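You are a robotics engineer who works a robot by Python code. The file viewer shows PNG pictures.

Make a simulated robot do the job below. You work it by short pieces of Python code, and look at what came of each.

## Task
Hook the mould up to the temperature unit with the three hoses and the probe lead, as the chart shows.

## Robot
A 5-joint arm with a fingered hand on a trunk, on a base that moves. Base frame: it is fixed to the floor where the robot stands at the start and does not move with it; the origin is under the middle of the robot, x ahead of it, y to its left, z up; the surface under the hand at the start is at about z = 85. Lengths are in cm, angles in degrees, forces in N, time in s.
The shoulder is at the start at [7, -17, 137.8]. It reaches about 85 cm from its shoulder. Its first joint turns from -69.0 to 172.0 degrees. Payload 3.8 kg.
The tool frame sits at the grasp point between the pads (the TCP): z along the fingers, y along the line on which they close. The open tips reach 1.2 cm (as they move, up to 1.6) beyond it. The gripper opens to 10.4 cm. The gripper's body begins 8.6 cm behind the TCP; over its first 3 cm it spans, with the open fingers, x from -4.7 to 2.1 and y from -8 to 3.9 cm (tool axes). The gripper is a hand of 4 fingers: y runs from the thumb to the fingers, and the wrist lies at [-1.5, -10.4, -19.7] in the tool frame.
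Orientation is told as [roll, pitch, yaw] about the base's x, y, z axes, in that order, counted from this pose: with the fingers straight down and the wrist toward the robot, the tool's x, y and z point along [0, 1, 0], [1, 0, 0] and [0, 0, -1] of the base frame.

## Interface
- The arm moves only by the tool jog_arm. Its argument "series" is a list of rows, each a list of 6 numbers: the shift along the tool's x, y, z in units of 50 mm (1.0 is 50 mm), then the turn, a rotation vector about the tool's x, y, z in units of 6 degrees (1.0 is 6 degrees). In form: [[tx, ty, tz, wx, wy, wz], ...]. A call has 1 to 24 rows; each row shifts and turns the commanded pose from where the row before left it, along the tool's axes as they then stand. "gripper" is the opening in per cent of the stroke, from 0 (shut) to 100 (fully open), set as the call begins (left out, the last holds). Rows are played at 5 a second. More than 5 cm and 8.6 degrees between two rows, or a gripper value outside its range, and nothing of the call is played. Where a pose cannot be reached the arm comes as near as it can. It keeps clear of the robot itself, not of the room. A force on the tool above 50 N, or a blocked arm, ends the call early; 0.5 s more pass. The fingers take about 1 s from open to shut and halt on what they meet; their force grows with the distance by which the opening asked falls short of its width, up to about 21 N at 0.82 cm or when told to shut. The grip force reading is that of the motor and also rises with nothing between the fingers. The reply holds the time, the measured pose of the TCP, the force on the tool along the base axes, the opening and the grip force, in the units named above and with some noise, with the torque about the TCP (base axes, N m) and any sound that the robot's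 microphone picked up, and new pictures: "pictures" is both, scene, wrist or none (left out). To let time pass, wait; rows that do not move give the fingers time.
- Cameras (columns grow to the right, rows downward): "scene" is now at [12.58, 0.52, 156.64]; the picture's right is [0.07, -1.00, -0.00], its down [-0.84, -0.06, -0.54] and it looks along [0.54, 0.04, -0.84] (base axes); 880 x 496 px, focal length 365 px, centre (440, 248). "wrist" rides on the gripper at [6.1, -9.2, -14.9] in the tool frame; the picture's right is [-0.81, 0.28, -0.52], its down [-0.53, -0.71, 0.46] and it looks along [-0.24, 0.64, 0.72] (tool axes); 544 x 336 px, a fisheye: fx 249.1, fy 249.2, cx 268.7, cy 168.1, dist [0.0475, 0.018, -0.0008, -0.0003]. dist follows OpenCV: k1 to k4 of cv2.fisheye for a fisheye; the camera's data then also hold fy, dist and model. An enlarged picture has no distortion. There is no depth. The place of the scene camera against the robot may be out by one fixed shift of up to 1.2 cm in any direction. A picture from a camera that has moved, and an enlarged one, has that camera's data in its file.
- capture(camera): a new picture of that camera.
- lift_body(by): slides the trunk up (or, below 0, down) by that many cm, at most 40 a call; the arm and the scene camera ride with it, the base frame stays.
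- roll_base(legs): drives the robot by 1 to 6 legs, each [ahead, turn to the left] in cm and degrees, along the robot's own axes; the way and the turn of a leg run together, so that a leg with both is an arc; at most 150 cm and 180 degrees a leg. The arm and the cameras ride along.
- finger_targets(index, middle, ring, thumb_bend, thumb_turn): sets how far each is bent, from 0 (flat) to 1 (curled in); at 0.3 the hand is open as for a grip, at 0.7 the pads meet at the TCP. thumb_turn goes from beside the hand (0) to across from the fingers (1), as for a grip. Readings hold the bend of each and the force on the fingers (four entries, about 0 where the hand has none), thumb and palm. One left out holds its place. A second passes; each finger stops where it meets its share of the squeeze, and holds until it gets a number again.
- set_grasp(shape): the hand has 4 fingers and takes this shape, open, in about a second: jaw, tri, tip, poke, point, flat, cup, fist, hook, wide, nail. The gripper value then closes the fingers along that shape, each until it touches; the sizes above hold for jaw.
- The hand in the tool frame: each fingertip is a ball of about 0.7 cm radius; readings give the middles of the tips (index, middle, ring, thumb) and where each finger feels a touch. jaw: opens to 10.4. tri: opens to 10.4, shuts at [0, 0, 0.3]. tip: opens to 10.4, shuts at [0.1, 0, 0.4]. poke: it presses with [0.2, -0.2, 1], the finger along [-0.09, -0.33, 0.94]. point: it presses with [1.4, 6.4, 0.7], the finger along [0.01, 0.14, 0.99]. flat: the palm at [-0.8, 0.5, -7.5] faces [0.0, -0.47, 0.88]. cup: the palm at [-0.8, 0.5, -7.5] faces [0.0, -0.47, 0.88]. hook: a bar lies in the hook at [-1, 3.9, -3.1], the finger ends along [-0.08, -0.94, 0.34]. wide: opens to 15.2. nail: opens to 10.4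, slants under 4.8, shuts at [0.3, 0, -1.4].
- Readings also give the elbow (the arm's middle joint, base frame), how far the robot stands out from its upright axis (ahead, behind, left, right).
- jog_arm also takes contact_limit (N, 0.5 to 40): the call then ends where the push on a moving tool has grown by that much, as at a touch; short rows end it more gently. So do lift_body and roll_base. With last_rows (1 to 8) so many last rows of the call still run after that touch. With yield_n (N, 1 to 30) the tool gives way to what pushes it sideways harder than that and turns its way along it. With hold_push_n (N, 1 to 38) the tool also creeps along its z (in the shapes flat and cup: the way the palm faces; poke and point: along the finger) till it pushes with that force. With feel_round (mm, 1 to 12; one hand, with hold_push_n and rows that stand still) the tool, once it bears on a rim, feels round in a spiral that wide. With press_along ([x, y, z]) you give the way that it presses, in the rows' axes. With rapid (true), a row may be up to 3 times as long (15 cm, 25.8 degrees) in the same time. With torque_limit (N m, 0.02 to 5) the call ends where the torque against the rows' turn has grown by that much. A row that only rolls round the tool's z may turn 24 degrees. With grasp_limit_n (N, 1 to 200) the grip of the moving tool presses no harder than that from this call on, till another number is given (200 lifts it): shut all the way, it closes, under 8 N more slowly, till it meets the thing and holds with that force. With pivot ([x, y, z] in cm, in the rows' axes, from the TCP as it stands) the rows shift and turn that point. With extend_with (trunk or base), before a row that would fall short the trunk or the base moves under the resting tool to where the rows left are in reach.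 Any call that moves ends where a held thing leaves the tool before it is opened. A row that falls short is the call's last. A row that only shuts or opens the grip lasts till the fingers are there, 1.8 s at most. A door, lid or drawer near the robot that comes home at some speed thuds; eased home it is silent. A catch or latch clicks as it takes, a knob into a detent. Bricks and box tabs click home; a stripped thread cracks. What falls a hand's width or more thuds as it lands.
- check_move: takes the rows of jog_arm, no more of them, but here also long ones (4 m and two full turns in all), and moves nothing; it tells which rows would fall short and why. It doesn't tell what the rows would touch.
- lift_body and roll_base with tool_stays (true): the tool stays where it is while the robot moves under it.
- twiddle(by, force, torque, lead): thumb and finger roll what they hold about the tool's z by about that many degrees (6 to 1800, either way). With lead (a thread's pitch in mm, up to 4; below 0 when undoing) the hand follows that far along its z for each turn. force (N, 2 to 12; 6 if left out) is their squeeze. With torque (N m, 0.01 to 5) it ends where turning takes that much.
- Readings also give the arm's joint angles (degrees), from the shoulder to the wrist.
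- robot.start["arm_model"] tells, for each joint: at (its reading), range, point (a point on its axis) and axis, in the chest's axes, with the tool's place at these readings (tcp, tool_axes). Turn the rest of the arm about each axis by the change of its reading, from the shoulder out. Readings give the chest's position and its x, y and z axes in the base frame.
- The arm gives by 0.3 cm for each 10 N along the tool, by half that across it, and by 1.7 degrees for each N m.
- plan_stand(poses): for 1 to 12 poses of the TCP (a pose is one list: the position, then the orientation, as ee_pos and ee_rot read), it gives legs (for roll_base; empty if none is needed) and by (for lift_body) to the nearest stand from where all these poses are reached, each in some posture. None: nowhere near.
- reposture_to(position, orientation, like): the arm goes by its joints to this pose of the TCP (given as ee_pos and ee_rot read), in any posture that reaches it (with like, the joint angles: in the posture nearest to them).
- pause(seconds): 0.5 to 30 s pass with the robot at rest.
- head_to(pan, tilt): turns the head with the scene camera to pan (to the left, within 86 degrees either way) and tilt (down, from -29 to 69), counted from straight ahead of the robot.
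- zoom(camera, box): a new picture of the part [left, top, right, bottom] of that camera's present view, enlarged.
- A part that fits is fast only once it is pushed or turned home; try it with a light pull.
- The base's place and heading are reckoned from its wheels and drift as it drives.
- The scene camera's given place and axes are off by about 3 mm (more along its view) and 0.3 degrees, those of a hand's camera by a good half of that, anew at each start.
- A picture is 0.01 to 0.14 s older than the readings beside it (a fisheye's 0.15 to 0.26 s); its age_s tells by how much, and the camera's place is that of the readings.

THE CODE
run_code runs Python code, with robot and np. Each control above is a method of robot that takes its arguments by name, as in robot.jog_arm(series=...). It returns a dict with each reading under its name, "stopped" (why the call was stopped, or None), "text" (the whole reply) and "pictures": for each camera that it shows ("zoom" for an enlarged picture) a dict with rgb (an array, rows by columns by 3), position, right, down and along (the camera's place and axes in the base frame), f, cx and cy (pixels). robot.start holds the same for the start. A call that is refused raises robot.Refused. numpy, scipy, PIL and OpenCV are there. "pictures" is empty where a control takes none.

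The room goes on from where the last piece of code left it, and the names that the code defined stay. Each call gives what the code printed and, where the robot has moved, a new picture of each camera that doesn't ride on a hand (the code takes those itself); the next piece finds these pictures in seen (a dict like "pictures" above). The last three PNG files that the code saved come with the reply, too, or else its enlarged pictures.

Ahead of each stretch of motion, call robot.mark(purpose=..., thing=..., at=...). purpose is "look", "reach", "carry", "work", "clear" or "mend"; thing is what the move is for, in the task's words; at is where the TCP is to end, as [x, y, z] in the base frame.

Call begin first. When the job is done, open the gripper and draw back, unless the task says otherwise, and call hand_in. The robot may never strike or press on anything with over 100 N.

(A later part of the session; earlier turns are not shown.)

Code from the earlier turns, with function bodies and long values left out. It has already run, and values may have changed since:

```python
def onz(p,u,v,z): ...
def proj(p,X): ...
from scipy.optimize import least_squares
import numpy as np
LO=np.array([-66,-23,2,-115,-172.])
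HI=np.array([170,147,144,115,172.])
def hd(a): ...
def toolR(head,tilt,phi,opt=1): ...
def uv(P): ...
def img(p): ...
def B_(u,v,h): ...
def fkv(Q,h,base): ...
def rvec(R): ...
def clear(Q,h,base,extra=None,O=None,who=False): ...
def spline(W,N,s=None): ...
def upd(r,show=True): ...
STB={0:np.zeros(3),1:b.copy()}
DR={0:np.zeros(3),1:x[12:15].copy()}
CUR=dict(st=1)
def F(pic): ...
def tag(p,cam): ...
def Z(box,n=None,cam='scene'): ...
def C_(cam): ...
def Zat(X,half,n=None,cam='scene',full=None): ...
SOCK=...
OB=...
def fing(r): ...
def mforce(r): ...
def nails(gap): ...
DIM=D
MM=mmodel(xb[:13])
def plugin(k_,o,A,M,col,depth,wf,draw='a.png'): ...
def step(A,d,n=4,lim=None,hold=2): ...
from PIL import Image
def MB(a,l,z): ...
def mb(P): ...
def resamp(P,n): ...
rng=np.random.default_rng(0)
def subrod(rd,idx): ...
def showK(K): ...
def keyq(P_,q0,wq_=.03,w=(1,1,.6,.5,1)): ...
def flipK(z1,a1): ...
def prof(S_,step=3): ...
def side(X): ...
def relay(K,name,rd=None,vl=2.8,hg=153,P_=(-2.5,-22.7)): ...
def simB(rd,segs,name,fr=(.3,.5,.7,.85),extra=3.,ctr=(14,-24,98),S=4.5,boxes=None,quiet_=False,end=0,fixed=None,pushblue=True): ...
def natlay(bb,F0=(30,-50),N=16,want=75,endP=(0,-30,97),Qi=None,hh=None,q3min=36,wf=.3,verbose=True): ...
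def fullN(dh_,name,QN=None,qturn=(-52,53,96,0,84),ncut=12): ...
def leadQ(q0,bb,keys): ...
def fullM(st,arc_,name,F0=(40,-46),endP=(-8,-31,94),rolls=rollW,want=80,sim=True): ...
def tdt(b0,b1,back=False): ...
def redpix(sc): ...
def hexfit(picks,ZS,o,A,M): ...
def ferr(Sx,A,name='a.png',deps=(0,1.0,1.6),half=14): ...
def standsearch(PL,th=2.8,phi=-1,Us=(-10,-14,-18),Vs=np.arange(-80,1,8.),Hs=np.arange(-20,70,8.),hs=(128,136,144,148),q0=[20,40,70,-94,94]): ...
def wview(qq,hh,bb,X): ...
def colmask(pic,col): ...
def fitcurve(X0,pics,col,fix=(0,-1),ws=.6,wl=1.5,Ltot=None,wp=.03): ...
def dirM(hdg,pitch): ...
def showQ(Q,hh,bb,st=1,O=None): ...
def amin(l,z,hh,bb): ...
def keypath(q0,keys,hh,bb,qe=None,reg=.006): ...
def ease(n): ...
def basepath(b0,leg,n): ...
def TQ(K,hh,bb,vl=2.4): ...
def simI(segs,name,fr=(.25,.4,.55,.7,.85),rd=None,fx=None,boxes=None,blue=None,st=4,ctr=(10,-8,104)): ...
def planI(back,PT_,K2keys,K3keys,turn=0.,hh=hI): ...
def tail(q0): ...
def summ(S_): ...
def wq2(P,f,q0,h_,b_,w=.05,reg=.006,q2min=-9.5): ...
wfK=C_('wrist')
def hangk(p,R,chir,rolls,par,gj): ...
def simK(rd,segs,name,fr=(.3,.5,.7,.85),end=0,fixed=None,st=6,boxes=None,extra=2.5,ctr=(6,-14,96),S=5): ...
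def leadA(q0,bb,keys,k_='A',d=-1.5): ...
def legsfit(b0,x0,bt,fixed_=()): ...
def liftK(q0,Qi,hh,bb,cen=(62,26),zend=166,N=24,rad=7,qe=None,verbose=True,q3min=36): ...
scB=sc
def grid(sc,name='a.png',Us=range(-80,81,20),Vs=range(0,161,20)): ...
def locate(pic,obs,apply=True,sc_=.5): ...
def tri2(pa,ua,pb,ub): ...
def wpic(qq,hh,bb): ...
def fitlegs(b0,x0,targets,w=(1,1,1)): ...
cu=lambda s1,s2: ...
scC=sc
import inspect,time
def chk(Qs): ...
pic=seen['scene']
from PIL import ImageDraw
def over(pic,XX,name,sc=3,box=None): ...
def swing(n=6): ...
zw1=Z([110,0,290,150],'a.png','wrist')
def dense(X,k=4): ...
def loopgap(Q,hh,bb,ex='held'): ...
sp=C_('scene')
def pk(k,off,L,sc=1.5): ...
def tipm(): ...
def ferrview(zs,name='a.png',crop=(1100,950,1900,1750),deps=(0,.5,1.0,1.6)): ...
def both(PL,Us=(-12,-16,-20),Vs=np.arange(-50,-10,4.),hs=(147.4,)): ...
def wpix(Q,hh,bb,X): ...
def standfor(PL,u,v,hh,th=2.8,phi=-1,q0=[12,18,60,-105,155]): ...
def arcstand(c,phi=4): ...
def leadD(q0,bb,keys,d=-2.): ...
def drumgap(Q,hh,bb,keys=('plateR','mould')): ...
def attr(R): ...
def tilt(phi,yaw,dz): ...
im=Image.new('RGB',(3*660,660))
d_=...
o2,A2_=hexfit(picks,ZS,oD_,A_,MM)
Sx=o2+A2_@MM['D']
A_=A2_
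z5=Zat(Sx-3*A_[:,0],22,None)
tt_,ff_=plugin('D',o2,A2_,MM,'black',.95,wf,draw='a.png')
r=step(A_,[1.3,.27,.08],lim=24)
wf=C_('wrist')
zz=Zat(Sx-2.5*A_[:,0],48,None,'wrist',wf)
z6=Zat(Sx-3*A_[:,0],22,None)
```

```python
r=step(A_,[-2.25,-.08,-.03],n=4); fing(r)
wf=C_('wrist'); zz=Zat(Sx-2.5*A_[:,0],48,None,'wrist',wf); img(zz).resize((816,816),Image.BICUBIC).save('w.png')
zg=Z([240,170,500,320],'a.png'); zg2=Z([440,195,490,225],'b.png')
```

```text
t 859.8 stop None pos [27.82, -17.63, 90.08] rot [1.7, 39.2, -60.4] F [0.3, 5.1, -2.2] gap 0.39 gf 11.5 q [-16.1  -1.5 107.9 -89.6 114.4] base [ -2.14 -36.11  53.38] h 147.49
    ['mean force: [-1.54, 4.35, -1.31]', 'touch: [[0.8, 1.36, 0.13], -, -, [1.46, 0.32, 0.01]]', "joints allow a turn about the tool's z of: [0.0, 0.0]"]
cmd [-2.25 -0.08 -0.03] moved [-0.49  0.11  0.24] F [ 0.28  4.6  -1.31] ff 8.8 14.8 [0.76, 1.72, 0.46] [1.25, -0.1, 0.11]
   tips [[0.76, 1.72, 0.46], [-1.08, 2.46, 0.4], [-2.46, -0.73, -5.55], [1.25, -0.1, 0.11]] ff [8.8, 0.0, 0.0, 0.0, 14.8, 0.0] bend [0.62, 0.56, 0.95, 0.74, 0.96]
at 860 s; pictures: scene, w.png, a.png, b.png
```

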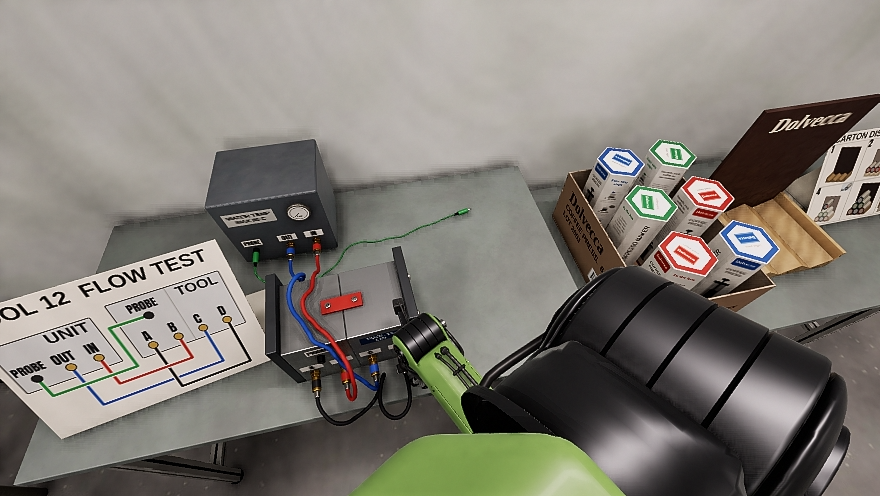

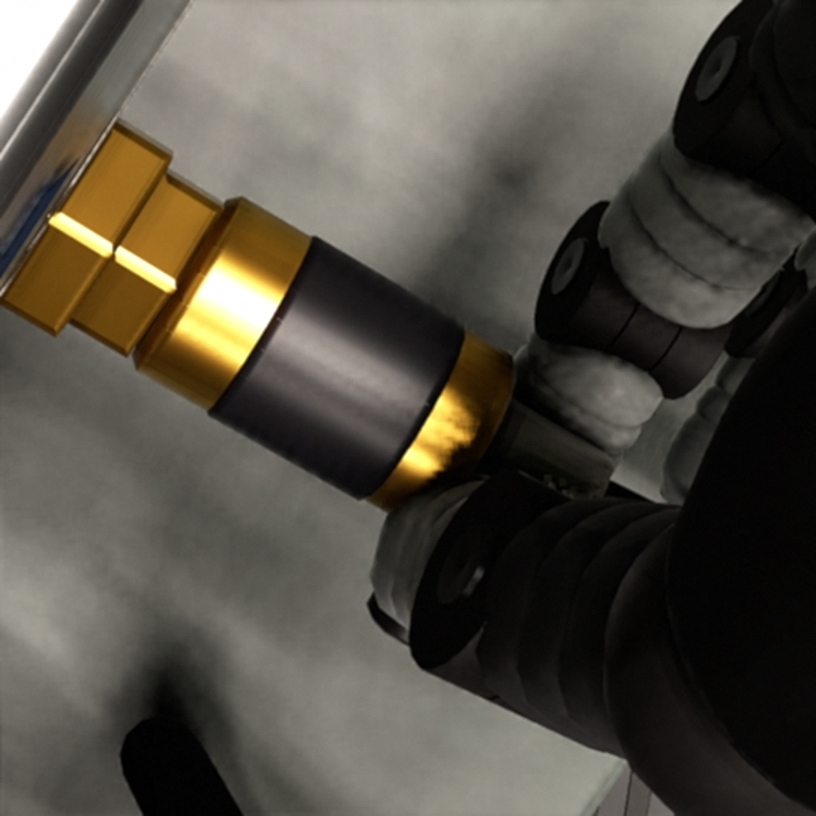

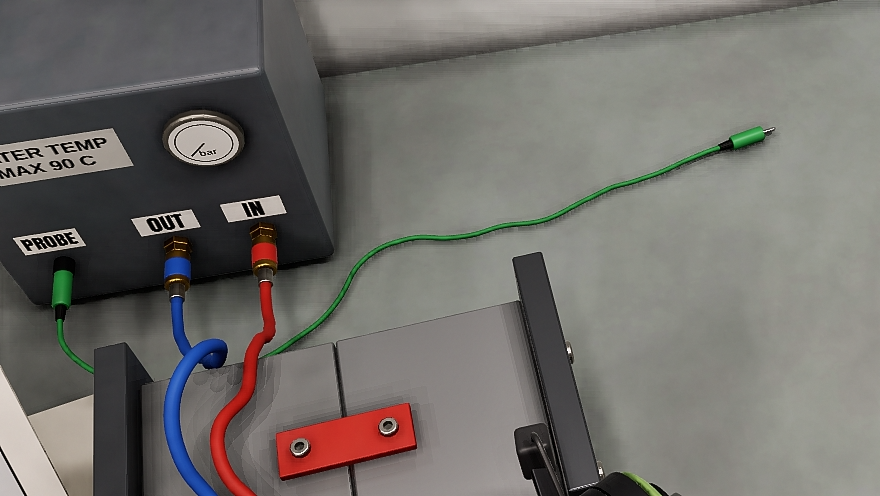

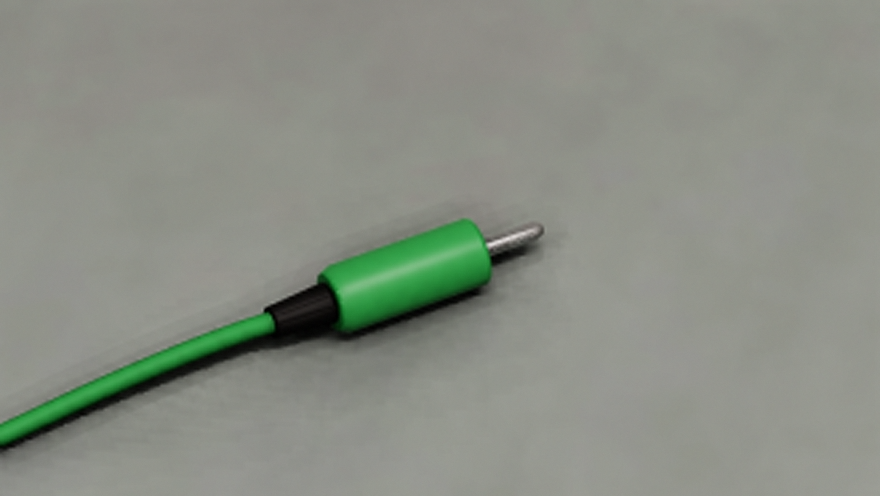

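```python
import types
fn=[k for k,v in list(globals().items()) if isinstance(v,types.FunctionType)]
print(fn)
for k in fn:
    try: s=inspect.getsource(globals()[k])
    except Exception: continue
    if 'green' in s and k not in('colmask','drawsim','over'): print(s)
print({k:(mb(v[0]).round(1).tolist(),v[1]) for k,v in SOCK.items()})
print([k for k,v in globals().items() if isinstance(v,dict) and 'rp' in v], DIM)
```

```text
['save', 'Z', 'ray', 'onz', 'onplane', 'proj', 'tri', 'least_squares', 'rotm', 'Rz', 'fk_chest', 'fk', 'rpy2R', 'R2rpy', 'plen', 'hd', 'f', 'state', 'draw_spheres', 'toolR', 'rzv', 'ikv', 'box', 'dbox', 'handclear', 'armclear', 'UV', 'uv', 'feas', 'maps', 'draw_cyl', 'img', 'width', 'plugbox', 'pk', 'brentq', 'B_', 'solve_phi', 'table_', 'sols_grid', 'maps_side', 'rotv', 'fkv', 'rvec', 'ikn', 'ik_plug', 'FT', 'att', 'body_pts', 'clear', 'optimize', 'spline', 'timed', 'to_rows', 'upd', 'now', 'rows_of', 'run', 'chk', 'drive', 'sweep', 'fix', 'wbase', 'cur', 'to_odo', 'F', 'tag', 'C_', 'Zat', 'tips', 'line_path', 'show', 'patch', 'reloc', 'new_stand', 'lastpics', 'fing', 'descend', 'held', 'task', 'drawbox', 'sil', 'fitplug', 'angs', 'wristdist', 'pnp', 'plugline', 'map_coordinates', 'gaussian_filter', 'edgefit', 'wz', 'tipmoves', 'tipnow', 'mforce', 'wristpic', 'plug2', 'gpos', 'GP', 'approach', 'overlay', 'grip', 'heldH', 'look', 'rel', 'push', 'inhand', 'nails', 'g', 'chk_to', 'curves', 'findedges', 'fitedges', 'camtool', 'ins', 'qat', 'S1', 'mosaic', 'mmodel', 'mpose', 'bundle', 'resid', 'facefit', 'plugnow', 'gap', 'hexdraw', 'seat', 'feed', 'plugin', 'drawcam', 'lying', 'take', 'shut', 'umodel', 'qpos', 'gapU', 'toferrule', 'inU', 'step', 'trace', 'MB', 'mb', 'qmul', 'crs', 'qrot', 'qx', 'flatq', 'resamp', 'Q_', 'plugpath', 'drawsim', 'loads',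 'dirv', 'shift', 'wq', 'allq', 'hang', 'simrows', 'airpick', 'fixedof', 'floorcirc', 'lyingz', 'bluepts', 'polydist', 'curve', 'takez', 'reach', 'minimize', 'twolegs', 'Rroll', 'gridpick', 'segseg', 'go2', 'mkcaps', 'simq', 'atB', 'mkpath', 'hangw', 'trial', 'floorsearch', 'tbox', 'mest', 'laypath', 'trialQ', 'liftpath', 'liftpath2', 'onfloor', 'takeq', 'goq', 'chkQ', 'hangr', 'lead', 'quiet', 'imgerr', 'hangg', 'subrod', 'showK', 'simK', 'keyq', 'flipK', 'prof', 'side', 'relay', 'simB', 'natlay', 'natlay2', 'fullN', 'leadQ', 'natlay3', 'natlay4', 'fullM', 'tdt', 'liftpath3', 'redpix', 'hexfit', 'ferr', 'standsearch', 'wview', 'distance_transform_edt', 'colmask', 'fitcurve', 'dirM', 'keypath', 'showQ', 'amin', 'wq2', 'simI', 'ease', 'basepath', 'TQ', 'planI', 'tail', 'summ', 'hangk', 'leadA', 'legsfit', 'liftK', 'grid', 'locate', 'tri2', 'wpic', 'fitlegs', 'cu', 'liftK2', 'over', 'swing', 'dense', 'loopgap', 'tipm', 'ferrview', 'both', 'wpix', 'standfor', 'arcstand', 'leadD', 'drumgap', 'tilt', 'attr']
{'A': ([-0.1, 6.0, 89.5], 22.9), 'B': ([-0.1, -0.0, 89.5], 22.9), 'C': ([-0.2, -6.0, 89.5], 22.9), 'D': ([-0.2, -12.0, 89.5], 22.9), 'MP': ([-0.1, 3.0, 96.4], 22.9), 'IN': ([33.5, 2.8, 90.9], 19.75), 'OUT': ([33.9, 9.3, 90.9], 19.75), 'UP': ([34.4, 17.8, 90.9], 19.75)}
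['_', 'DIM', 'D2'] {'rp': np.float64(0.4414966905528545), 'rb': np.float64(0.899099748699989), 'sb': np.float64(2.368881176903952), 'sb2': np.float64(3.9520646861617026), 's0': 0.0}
at 860 s; pictures: none, as the robot has not moved
```

```python
out=[]
for k,v in list(globals().items()):
    if isinstance(v,dict) and 'rgb' in v and 'position' in v: out.append((v.get('st',-1),k,np.round(mb(F(v)['position'] if 'st' in v else v['position']),0).tolist(),v['rgb'].shape[:2],round(float(v['f']))))
print(CUR['st']); print(sorted(out)[-40:])
import glob; print(sorted(glob.glob('/workdir/runs/start0/*'))[:50]); print(glob.glob('/workdir/*'),glob.glob('/workdir/runs/*'))
```

```text
30
[(14, 'ZB', [-31.0, 69.0, 107.0], (544, 544), 673), (14, 'sA', [-55.0, 16.0, 118.0], (496, 880), 365), (14, 'zH', [-55.0, 16.0, 168.0], (496, 880), 1293), (15, 'sG', [-61.0, 14.0, 168.0], (496, 880), 365), (15, 'zG', [-61.0, 14.0, 168.0], (496, 880), 2130), (16, 'zW', [-101.0, 33.0, 25.0], (544, 544), 823), (16, 'zW0', [-101.0, 33.0, 25.0], (544, 544), 823), (17, 's2', [-59.0, 15.0, 167.0], (496, 880), 365), (18, 'zP', [-40.0, -2.0, 167.0], (496, 880), 5840), (18, 'zs2_', [-40.0, -2.0, 167.0], (496, 880), 3935), (18, 'zw', [-1.0, -31.0, 116.0], (544, 544), 127), (21, 'pc', [1.0, 0.0, 107.0], (336, 544), 249), (21, 'zs1', [-40.0, -12.0, 167.0], (496, 880), 905), (22, 'pc_', [-23.0, -6.0, 167.0], (496, 880), 905), (22, 'zs2', [-23.0, -6.0, 167.0], (496, 880), 905), (24, 'scA', [-29.0, 5.0, 168.0], (496, 880), 365), (24, 'wfK', [15.0, 1.0, 141.0], (336, 544), 249), (24, 'zK', [15.0, 1.0, 141.0], (544, 544), 1380), (24, 'zs3', [-23.0, -7.0, 167.0], (496, 880), 905), (25, 'scB', [-35.0, 43.0, 168.0], (496, 880), 365), (26, 'scC', [8.0, 94.0, 168.0], (496, 880), 365), (28, 'full', [-28.0, -11.0, 167.0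], (496, 880), 365), (28, 'wv1', [-18.0, -40.0, 108.0], (336, 544), 249), (28, 'zf', [-28.0, -11.0, 167.0], (496, 880), 1646), (28, 'zs4', [-28.0, -11.0, 167.0], (496, 880), 1006), (28, 'zw1', [-18.0, -40.0, 108.0], (544, 544), 580), (29, 'sp', [-38.0, -12.0, 167.0], (496, 880), 365), (29, 'w_', [0.0, 11.0, 107.0], (336, 544), 249), (29, 'wp', [-5.0, 11.0, 108.0], (336, 544), 249), (30, 'wf', [1.0, -14.0, 108.0], (336, 544), 249), (30, 'z', [4.0, -14.0, 107.0], (544, 544), 1337), (30, 'z2', [-27.0, -13.0, 167.0], (496, 880), 4114), (30, 'z3', [-28.0, -13.0, 167.0], (496, 880), 4114), (30, 'z4', [-27.0, -13.0, 167.0], (496, 880), 4114), (30, 'z5', [-27.0, -13.0, 167.0], (496, 880), 4114), (30, 'z6', [-28.0, -13.0, 167.0], (496, 880), 4114), (30, 'zg', [-27.0, -13.0, 167.0], (496, 880), 1207), (30, 'zg2', [-27.0, -13.0, 167.0], (496, 880), 5840), (30, 'zs', [-27.0, -13.0, 167.0], (496, 880), 5635), (30, 'zz', [1.0, -14.0, 108.0], (544, 544), 1353)]
['/workdir/runs/start0/a.png', '/workdir/runs/start0/b.png', '/workdir/runs/start0/c.png', '/workdir/runs/start0/k.png', '/workdir/runs/start0/lib.py', '/workdir/runs/start0/m1.png', '/workdir/runs/start0/m2.png', '/workdir/runs/start0/now.json', '/workdir/runs/start0/pics', '/workdir/runs/start0/printed.txt', '/workdir/runs/start0/s.png', '/workdir/runs/start0/w.png', '/workdir/runs/start0/w0.png', '/workdir/runs/start0/w2.png', '/workdir/runs/start0/wz1.png', '/workdir/runs/start0/wz2.png', '/workdir/runs/start0/z.png', '/workdir/runs/start0/z1.png', '/workdir/runs/start0/z10.png', '/workdir/runs/start0/z11.png', '/workdir/runs/start0/z2.png', '/workdir/runs/start0/z3.png', '/workdir/runs/start0/z4.png', '/workdir/runs/start0/z5.png', '/workdir/runs/start0/z6.png', '/workdir/runs/start0/z7.png', '/workdir/runs/start0/z8.png',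 '/workdir/runs/start0/z9.png', '/workdir/runs/start0/za.png', '/workdir/runs/start0/zb.png', '/workdir/runs/start0/zbl.png', '/workdir/runs/start0/zc.png', '/workdir/runs/start0/zh.png', '/workdir/runs/start0/zu1.png']
['/workdir/pics', '/workdir/runs'] ['/workdir/runs/start0']
at 860 s; pictures: none, as the robot has not moved
```

```python
def crop(pic,X,half,name,sc):
    u_,v_=proj(F(pic),X)[0]; box=[int(u_-half*1.3),int(v_-half),int(u_+half*1.3),int(v_+half)]; img(pic).crop(box).resize((int((box[2]-box[0])*sc),int((box[3]-box[1])*sc)),Image.LANCZOS).save(name); return box
print(crop(scC,MB(22,7,92),60,'a.png',7)); print(crop(wfK,MB(22,5,92),110,'b.png',4)); print(crop(scB,MB(22,7,92),60,'c.png',7))
```

```text
[731, 299, 887, 419]
[231, 90, 517, 310]
[939, 834, 1095, 954]
at 860 s; pictures: a.png, b.png, c.png
```

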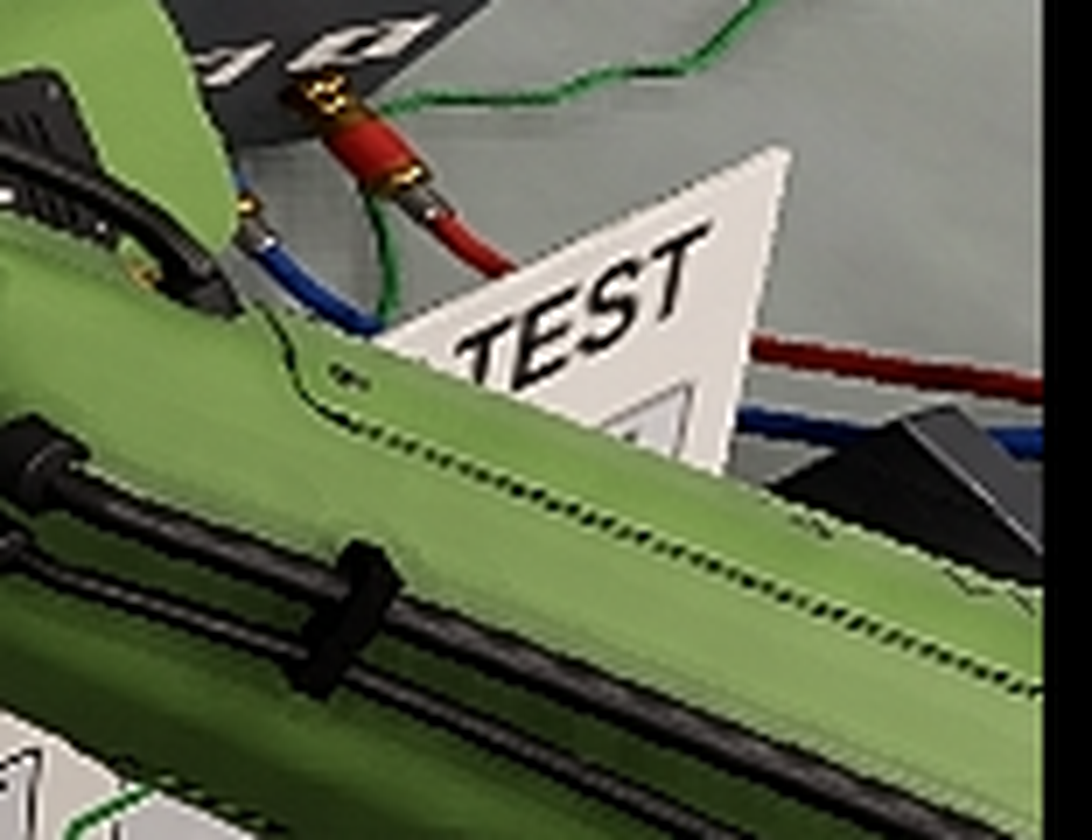

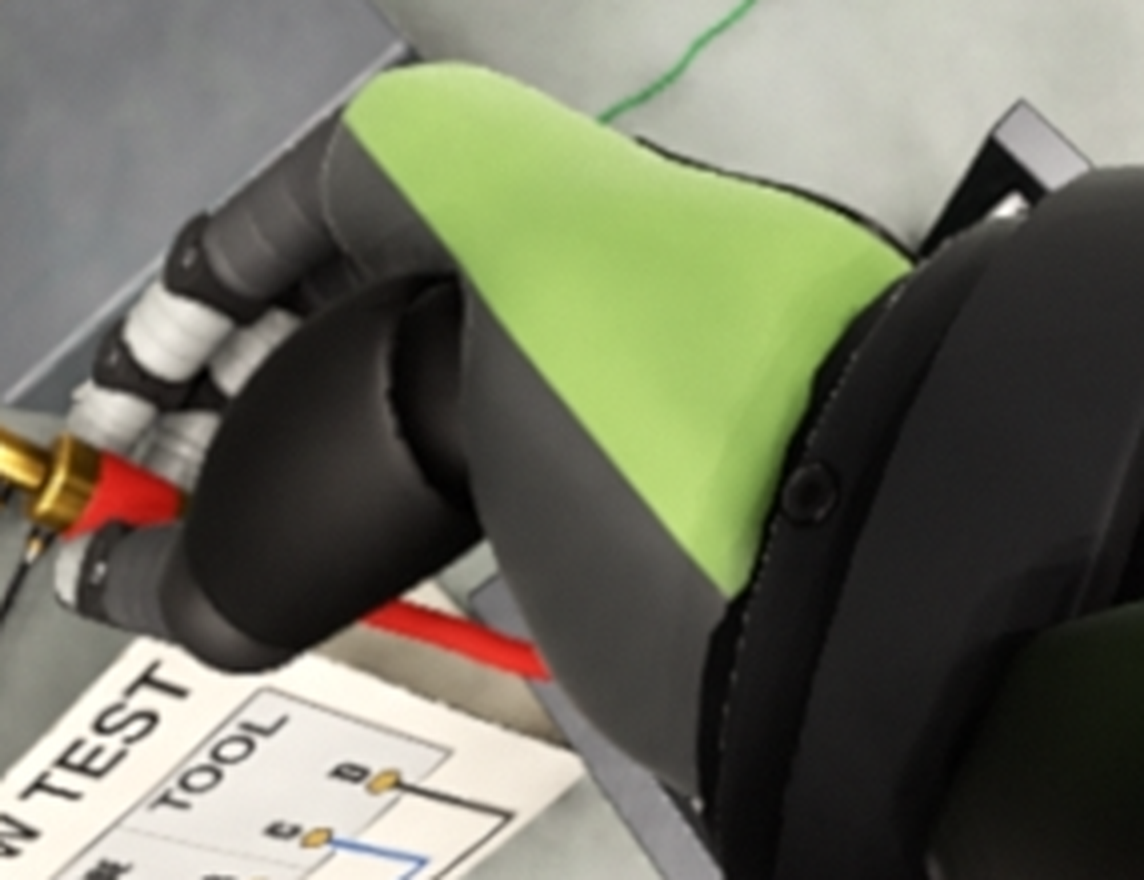

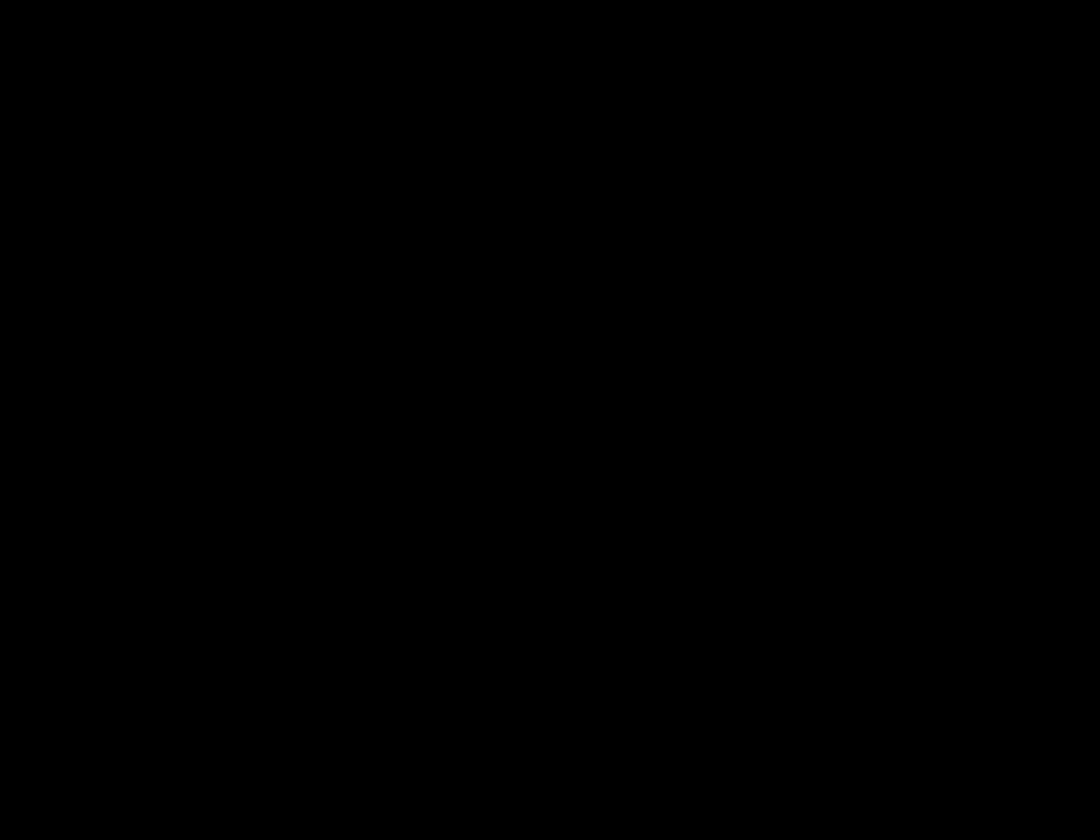

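```python
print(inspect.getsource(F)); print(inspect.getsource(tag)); print(pic.keys(), pic['position'])
scL=dict(pic); scL['st']=27; 
for k in ('cam',):
    if k in sp: scL[k]=sp[k]
print(mb(F(scL)['position']),[proj(F(scL),SOCK[k][0])[0].round(0) for k in ('UP','OUT','IN')])
bx=[700,330,880,450]; im=img(scL).crop(bx).resize((180*9,120*9),Image.LANCZOS); d_=ImageDraw.Draw(im)
for k in ('UP','OUT','IN'):
    u_,v_=(proj(F(scL),SOCK[k][0])[0]-bx[:2])*9; d_.ellipse([u_-5,v_-5,u_+5,v_+5],outline='yellow')
im.save('a.png')
zg3=Z([240,225,345,300],'b.png')
```

```text
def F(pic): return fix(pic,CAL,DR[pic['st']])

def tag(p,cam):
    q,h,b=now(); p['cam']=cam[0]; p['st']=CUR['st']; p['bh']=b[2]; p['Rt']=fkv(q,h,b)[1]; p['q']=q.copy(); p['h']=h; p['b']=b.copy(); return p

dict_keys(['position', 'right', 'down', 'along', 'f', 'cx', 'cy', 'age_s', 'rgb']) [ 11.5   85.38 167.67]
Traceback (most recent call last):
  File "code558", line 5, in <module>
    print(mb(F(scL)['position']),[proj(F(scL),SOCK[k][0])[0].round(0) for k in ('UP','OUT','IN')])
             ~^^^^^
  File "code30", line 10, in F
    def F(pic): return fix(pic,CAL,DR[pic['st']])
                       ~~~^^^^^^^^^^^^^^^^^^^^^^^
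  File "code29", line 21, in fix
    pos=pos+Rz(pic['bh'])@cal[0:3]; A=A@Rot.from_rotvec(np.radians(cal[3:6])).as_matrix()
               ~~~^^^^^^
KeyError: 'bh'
at 860 s; pictures: none, as the robot has not moved
```

```python
print(STB[27],DR[27]); scL['bh']=STB[27][2]; scL['b']=STB[27].copy()
print(mb(F(scL)['position']),[proj(F(scL),SOCK[k][0])[0].round(0) for k in ('UP','OUT','IN')])
bx=[700,330,880,450]; im=img(scL).crop(bx).resize((180*9,120*9),Image.LANCZOS); d_=ImageDraw.Draw(im)
for k in ('UP','OUT','IN'):
    u_,v_=(proj(F(scL),SOCK[k][0])[0]-bx[:2])*9; d_.ellipse([u_-5,v_-5,u_+5,v_+5],outline='yellow')
im.save('a.png')
zg3=Z([240,225,345,300],'b.png')
```

```text
[-1.97 83.28 16.47] [14.05  0.06 -6.93]
[ 32.89  87.17 167.78] [array([731., 382.]), array([759., 367.]), array([780., 357.])]
at 860 s; pictures: a.png, b.png
```

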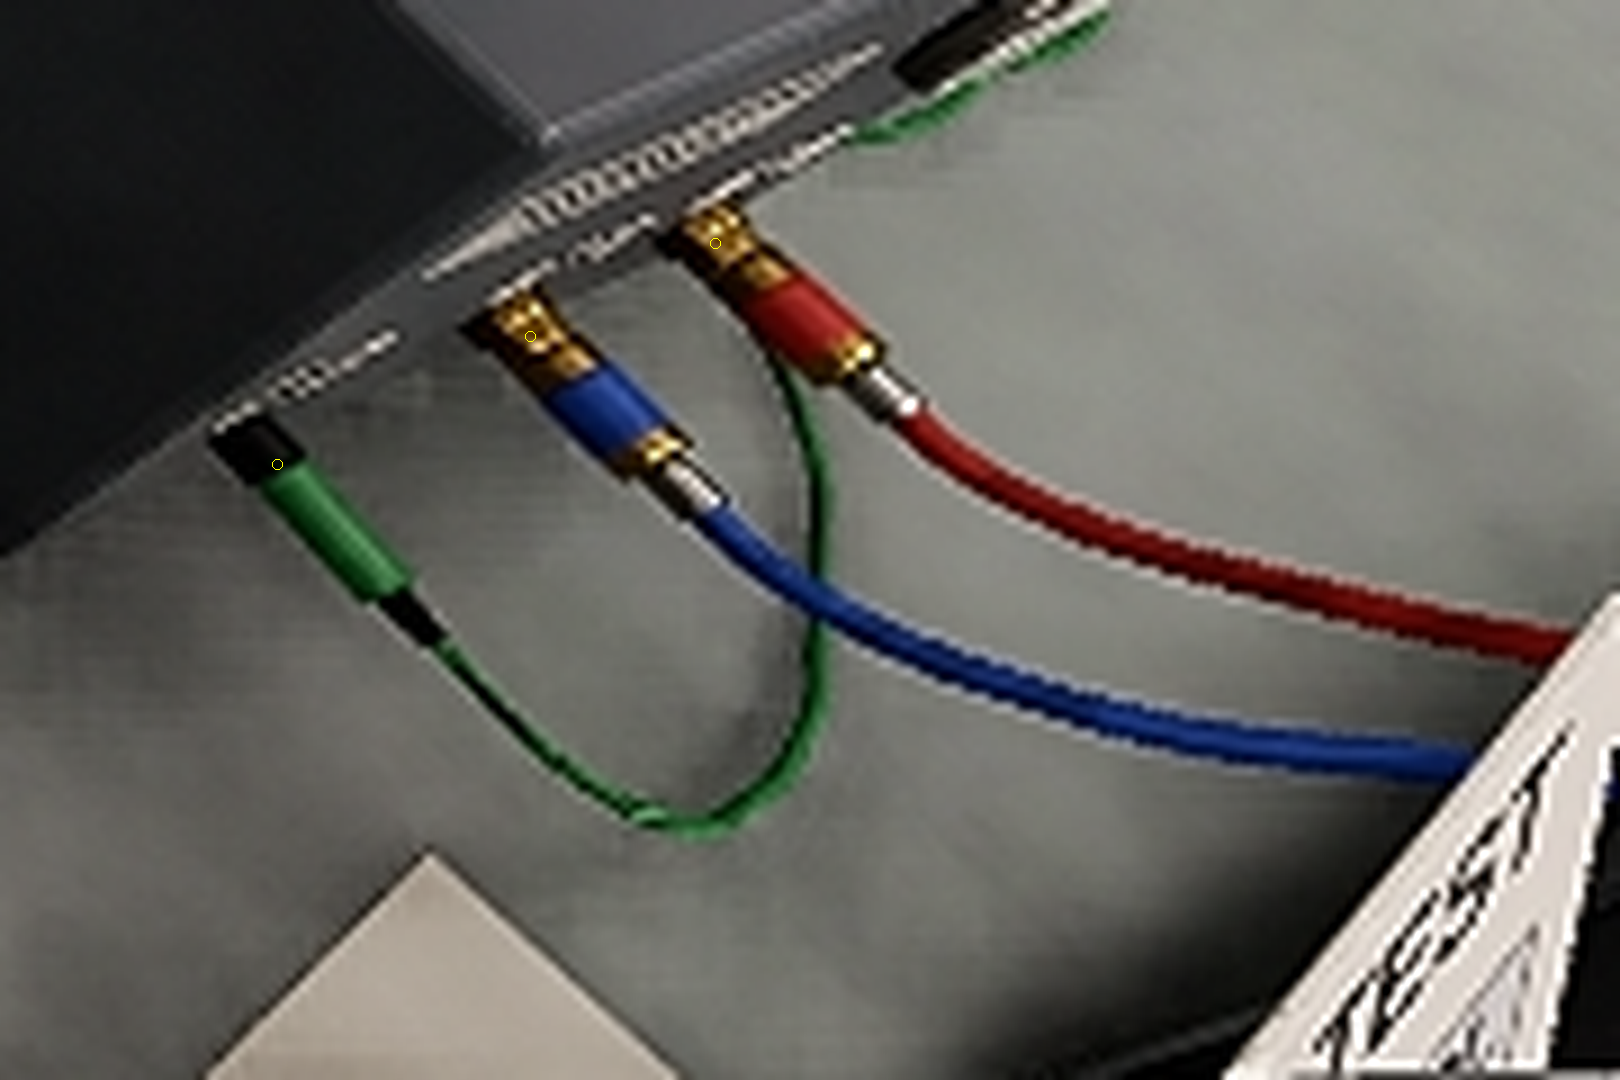

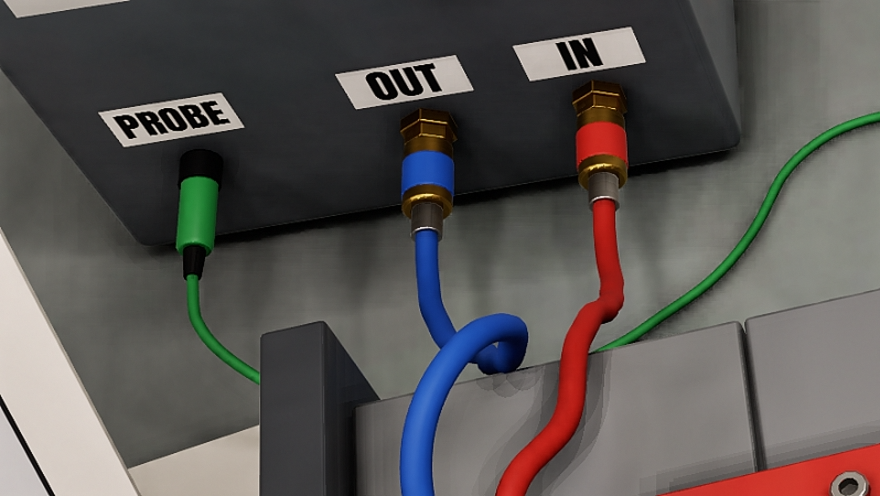

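```python
def cm(col): pass
Rr0=spline([MB(*x) for x in [(29.3,3.0,90.9),(26,2.9,91.8),(22.5,2,95),(19,1.2,99),(16.5,1.2,101.9),(13.5,1.8,103),(11.4,2.7,103.9)]],12)
Br0=spline([MB(*x) for x in [(29.7,9.5,90.9),(26.5,9.3,91.3),(22.5,8,93.5),(19,5.8,97.5),(16.8,4.2,101.8),(14.8,3,106),(12.5,3.6,110),(10,4,110.8)]],14)
RR=fitcurve(Rr0,[scL,zg3],'red',fix=(0,-1),wl=.4,ws=.8,wp=.12); BR=fitcurve(Br0,[scL,zg3,zw1],'blue',fix=(0,-1),wl=.4,ws=.8,wp=.2)
print([mb(x).round(1).tolist() for x in RR]); print([mb(x).round(1).tolist() for x in BR])
gl=[onz(F(scL),700+u_/9,330+v_/9,z_) for u_,v_,z_ in [(445,640,90.8),(530,745,90),(600,800,88.6),(690,828,86.8),(770,790,85.6),(812,710,85.3),(820,570,85.3),(812,440,85.3),(775,350,85.3)]]
gr=[onz(F(zg),u_,v_,85.3) for u_,v_ in [(300,335),(335,305),(358,265),(390,242),(420,237),(460,237),(500,226),(540,221),(580,203),(615,186),(660,172),(690,158),(720,148)]]
GX=np.array(gl+gr); print([mb(x).round(1).tolist() for x in GX]); print('length',resamp(GX,20)[1])
def over2(pic,XX,name,sc,box=None,cs=('yellow','cyan','magenta','white','orange')):
    im=img(pic).resize((int(pic['rgb'].shape[1]*sc),int(pic['rgb'].shape[0]*sc)),Image.LANCZOS); dr=ImageDraw.Draw(im)
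    for X,c in zip(XX,cs*5): dr.line([tuple(x) for x in proj(F(pic),X)*sc],fill=c,width=1)
    (im.crop([int(x*sc) for x in box]) if box else im).save(name)
over2(scL,[RR,BR,GX],'a.png',6,(700,330,880,450)); over2(zg3,[RR,BR,GX],'b.png',1.5)
tg=onz(F(zg2),544,229,85.65); bg=onz(F(zg2),270,321,85.65); b1=onz(F(zg2),484,251,85.65); b2_=onz(F(zg2),329,302,85.65); PG=(tg,np.degrees(np.arctan2(*(tg-bg)[1::-1]))); print(mb(tg),PG[1],[np.linalg.norm(tg-x).round(2) for x in (b1,b2_,bg)],np.linalg.norm(onz(F(zg2),468,219,85.65)-onz(F(zg2),490,282,85.65)))
```

```text
[[29.3, 3.0, 90.9], [27.3, 3.1, 91.0], [24.9, 2.6, 91.9], [23.2, 2.3, 93.4], [22.0, 2.3, 94.7], [21.3, 2.6, 95.7], [20.3, 2.3, 97.1], [18.8, 1.2, 99.9], [17.9, 0.9, 101.9], [17.1, 0.6, 103.2], [16.5, 0.4, 104.3], [11.4, 2.7, 103.9]]
[[29.7, 9.5, 90.9], [27.5, 9.3, 90.7], [24.8, 8.6, 91.5], [22.4, 7.9, 93.0], [21.3, 7.4, 94.5], [20.6, 7.1, 95.4], [20.5, 7.4, 96.2], [18.6, 6.7, 101.8], [15.9, 4.7, 104.6], [14.9, 3.7, 106.2], [14.3, 3.2, 107.0], [13.8, 3.3, 108.1], [13.5, 3.6, 109.9], [10.0, 4.0, 110.8]]
[[30.0, 17.9, 90.8], [27.6, 17.6, 90.0], [26.0, 16.1, 88.6], [24.6, 13.1, 86.8], [24.2, 9.5, 85.6], [24.9, 6.4, 85.3], [27.0, 2.9, 85.3], [29.1, -0.2, 85.3], [31.0, -1.8, 85.3], [28.1, 2.0, 85.3], [30.2, -1.0, 85.3], [33.7, -3.2, 85.3], [35.3, -6.1, 85.3], [35.2, -8.6, 85.3], [34.3, -11.8, 85.3], [34.6, -15.2, 85.3], [34.2, -18.6, 85.3], [35.2, -22.2, 85.3], [36.2, -25.6, 85.3], [36.7, -29.7, 85.3], [37.6, -32.6, 85.3], [38.0, -35.5, 85.3]]
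length 72.49523617048999
[ 38.61 -40.81  85.65] -58.68184763420811 [np.float64(1.24), np.float64(4.37), np.float64(5.54)] 1.5546581377116373
at 860 s; pictures: a.png, b.png
```

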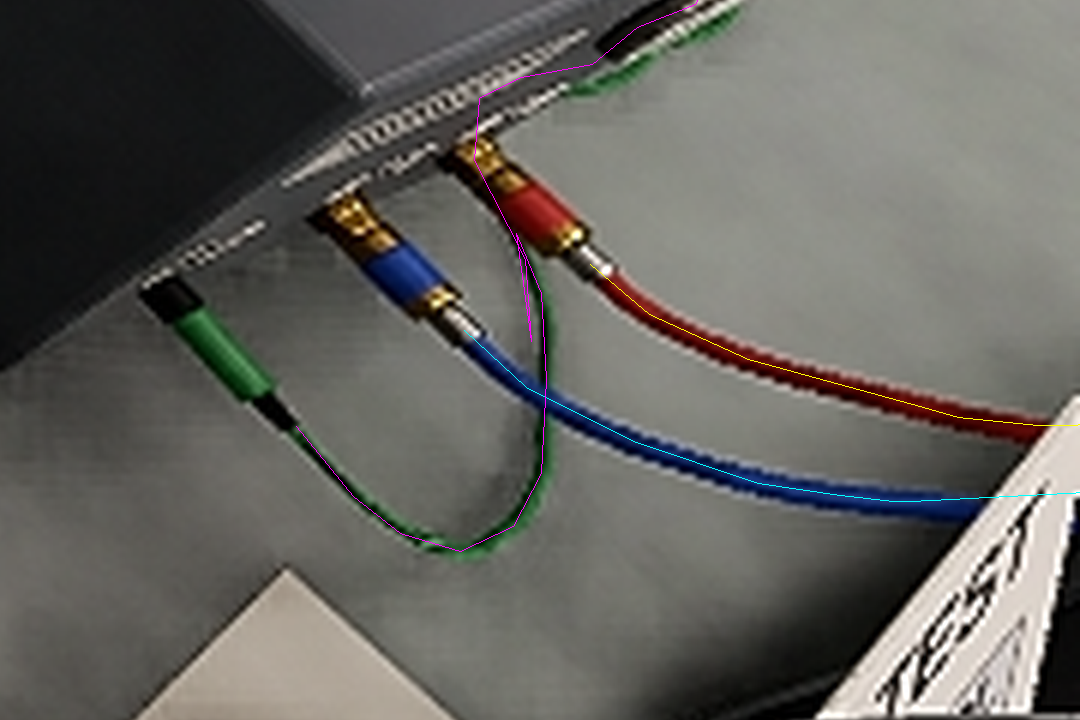

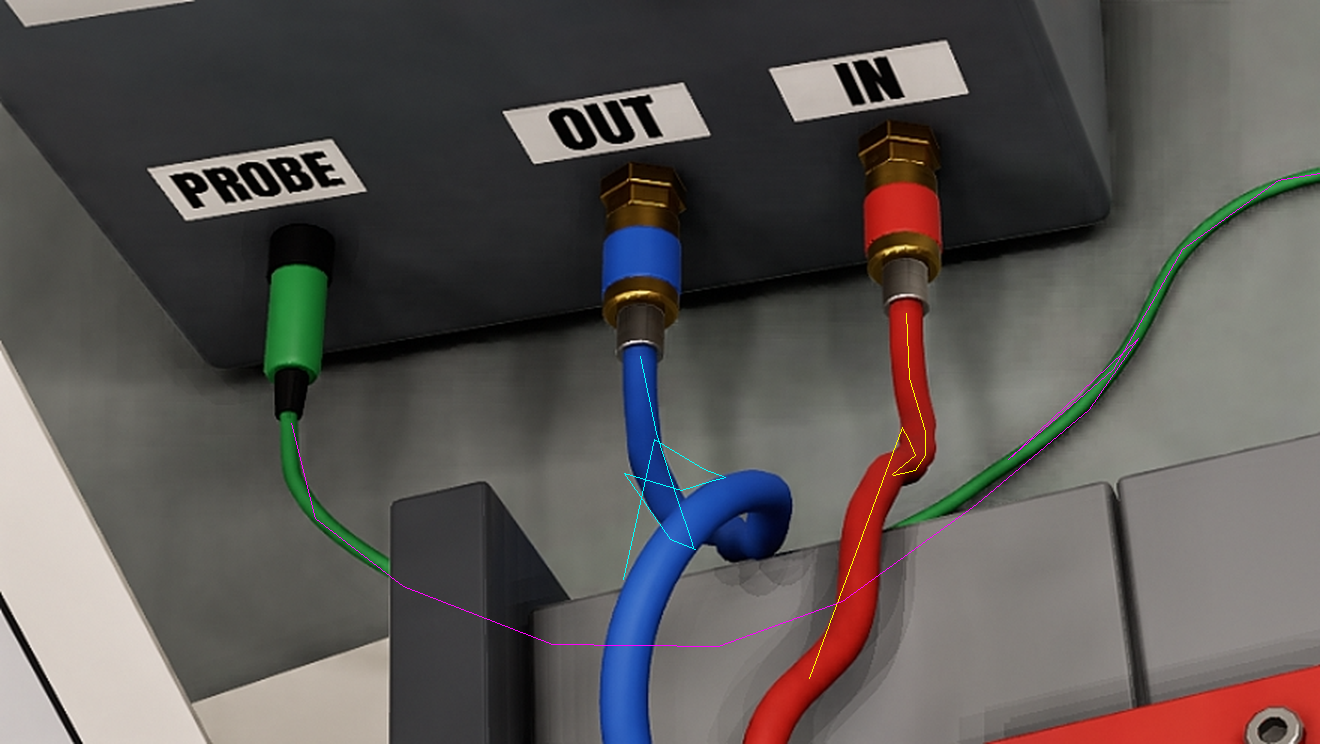

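```python
GX=np.array(gl[:7]+gr[1:]); print('length',resamp(GX,20)[1])
PINCH=np.array([.3,-.15,-1.35]); SG=2.8
def pickpose(PG,th=0,phi=0,zc=85.72):
    R=toolR(PG[1],th,phi,1); return np.r_[(PG[0]-SG*hd(PG[1]))[:2],zc]-R@PINCH,R
print(uv(pickpose(PG)[0]),pickpose(PG)[0], attr(pickpose(PG,5,0)[1]))
def stands(pe,Re,Us,Vs,hs,ex,H0s=(-10,30)):
    out=[]
    for u in Us:
        for v in Vs:
            for hh in hs:
                def g(x):
                    p,R,_=fkv(x[:5],hh,B_(u,v,x[5])); return np.r_[3*(p-pe),np.degrees(rvec(R@Re.T))]
                for H0 in H0s:
                    r=least_squares(g,np.r_[20,40,70,-94,130,H0],bounds=(np.r_[LO+4,-90],np.r_[HI-4,110]),max_nfev=50)
                    if r.cost<.01 and r.x[2]>=30:
                        c=min([(v_[0],k) for k,v_ in clear(r.x[:5],hh,B_(u,v,r.x[5]),ex,O={k:OB[k] for k in OB if k not in('table','apron')},who=True).items()]+[(6,'')])
                        out.append((u,v,round(float(r.x[5]),1),hh,r.x[:5].round(0).astype(int).tolist(),c)); break
    return out
t0=time.time()
for x in stands(*pickpose(PG,3),(-8,-3,2),np.arange(-60,-9,10),(125,133,141,147.5),nails(2.6)): print(x)
print(time.time()-t0)
```

```text
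length 62.78832961041403
[ 63.97 -55.18] [ 79.14 -29.56  84.37] [-58.68   5.     0.  ]
6.331613779067993
at 860 s; pictures: none, as the robot has not moved
```

```python
def stands(pe,Re,Us,Vs,hs,ex,seeds):
    out=[]
    for u in Us:
        for v in Vs:
            for hh in hs:
                def g(x):
                    p,R,_=fkv(x[:5],hh,B_(u,v,x[5])); return np.r_[3*(p-pe),np.degrees(rvec(R@Re.T))]
                got=[]
                for s0 in seeds:
                    r=least_squares(g,np.array(s0,float),bounds=(np.r_[LO+4,-90],np.r_[HI-4,130]),max_nfev=50)
                    if r.cost<.01 and r.x[2]>=25 and not any(np.abs(r.x-y).max()<3 for y in got):
                        got.append(r.x); c=min([(v_[0],k) for k,v_ in clear(r.x[:5],hh,B_(u,v,r.x[5]),ex,O={k:OB[k] for k in OB if k not in('table','apron','blue1','blue2','blue3','sMP')},who=True).items()]+[(6,'')])
                        out.append((u,int(v),round(float(r.x[5]),1),hh,r.x[:5].round(0).astype(int).tolist(),c))
    return out
SEEDS=[[30,10,50,-100,-155,40],[30,10,50,-100,160,20],[30,40,50,80,-20,20],[30,40,50,80,20,40]]
t0=time.time()
for x in stands(*pickpose(PG,3),(-8,-3,2),np.arange(-70,-19,10),(121,129,137,145),nails(2.6),SEEDS): print(x)
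print(time.time()-t0, {k:(uv(OB[k][0]).round(0),OB[k][2]) for k in ('legL','legR','apron','carton')})
```

```text
13.305771589279175 {'legL': (array([21., 40.]), array([ 2.5,  2.5, 42. ])), 'legR': (array([ 21., -74.]), array([ 2.5,  2.5, 42. ])), 'apron': (array([ 49., -17.]), array([30., 58.,  3.])), 'carton': (array([  47., -108.]), array([22., 22., 13.]))}
at 860 s; pictures: none, as the robot has not moved
```

```python
import PIL.ImageDraw as ID
def vertmap(hh,z,n=900,th=3,phi=0):
    out=[]
    for i in range(n):
        x0=rng.uniform(LO+5,HI-5)
        def g(x):
            p,R,_=fkv(x,hh,np.zeros(3)); return np.r_[p[2]-z,57*(R[2]-toolR(0,th,phi,1)[2]),.002*(x-x0)]
        r=least_squares(g,x0,bounds=(LO+4,HI-4),max_nfev=25)
        if np.abs(r.fun[:4]).max()<.3:
            p,R,k=fkv(r.x,hh,np.zeros(3)); be=np.degrees(np.arctan2(p[1],p[0])); hg=np.degrees(np.arctan2(R[1,0],R[0,0])); out.append(np.r_[r.x,np.hypot(p[0],p[1]),be,(hg-be+180)%360-180,k['El'][2]])
    return np.array(out)
t0=time.time(); VM={hh:vertmap(hh,84.37,700) for hh in (122,135,148)}; print(time.time()-t0,[len(v) for v in VM.values()])
im=Image.new('RGB',(1480,560),'white'); d_=ID.Draw(im)
for a in range(-180,181,30): d_.line([(740+a*4,0),(740+a*4,540)],fill=(220,220,220)); d_.text((740+a*4,545),str(a),fill='black')
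for r_ in range(0,91,10): d_.line([(0,540-r_*6),(1480,540-r_*6)],fill=(220,220,220)); d_.text((2,530-r_*6),str(r_),fill='black')
for hh,c in zip(VM,('red','green','blue')):
    for x in VM[hh]:
        if x[2]>25 and x[8]>92: u_,v_=740+x[7]*4,540-x[5]*6; (d_.ellipse if x[3]<0 else d_.rectangle)([u_-3,v_-3,u_+3,v_+3],outline=c,fill=c if x[4]>0 else None)
im.save('a.png')
```

```text
91.30336356163025 [456, 528, 537]
at 860 s; pictures: a.png
```

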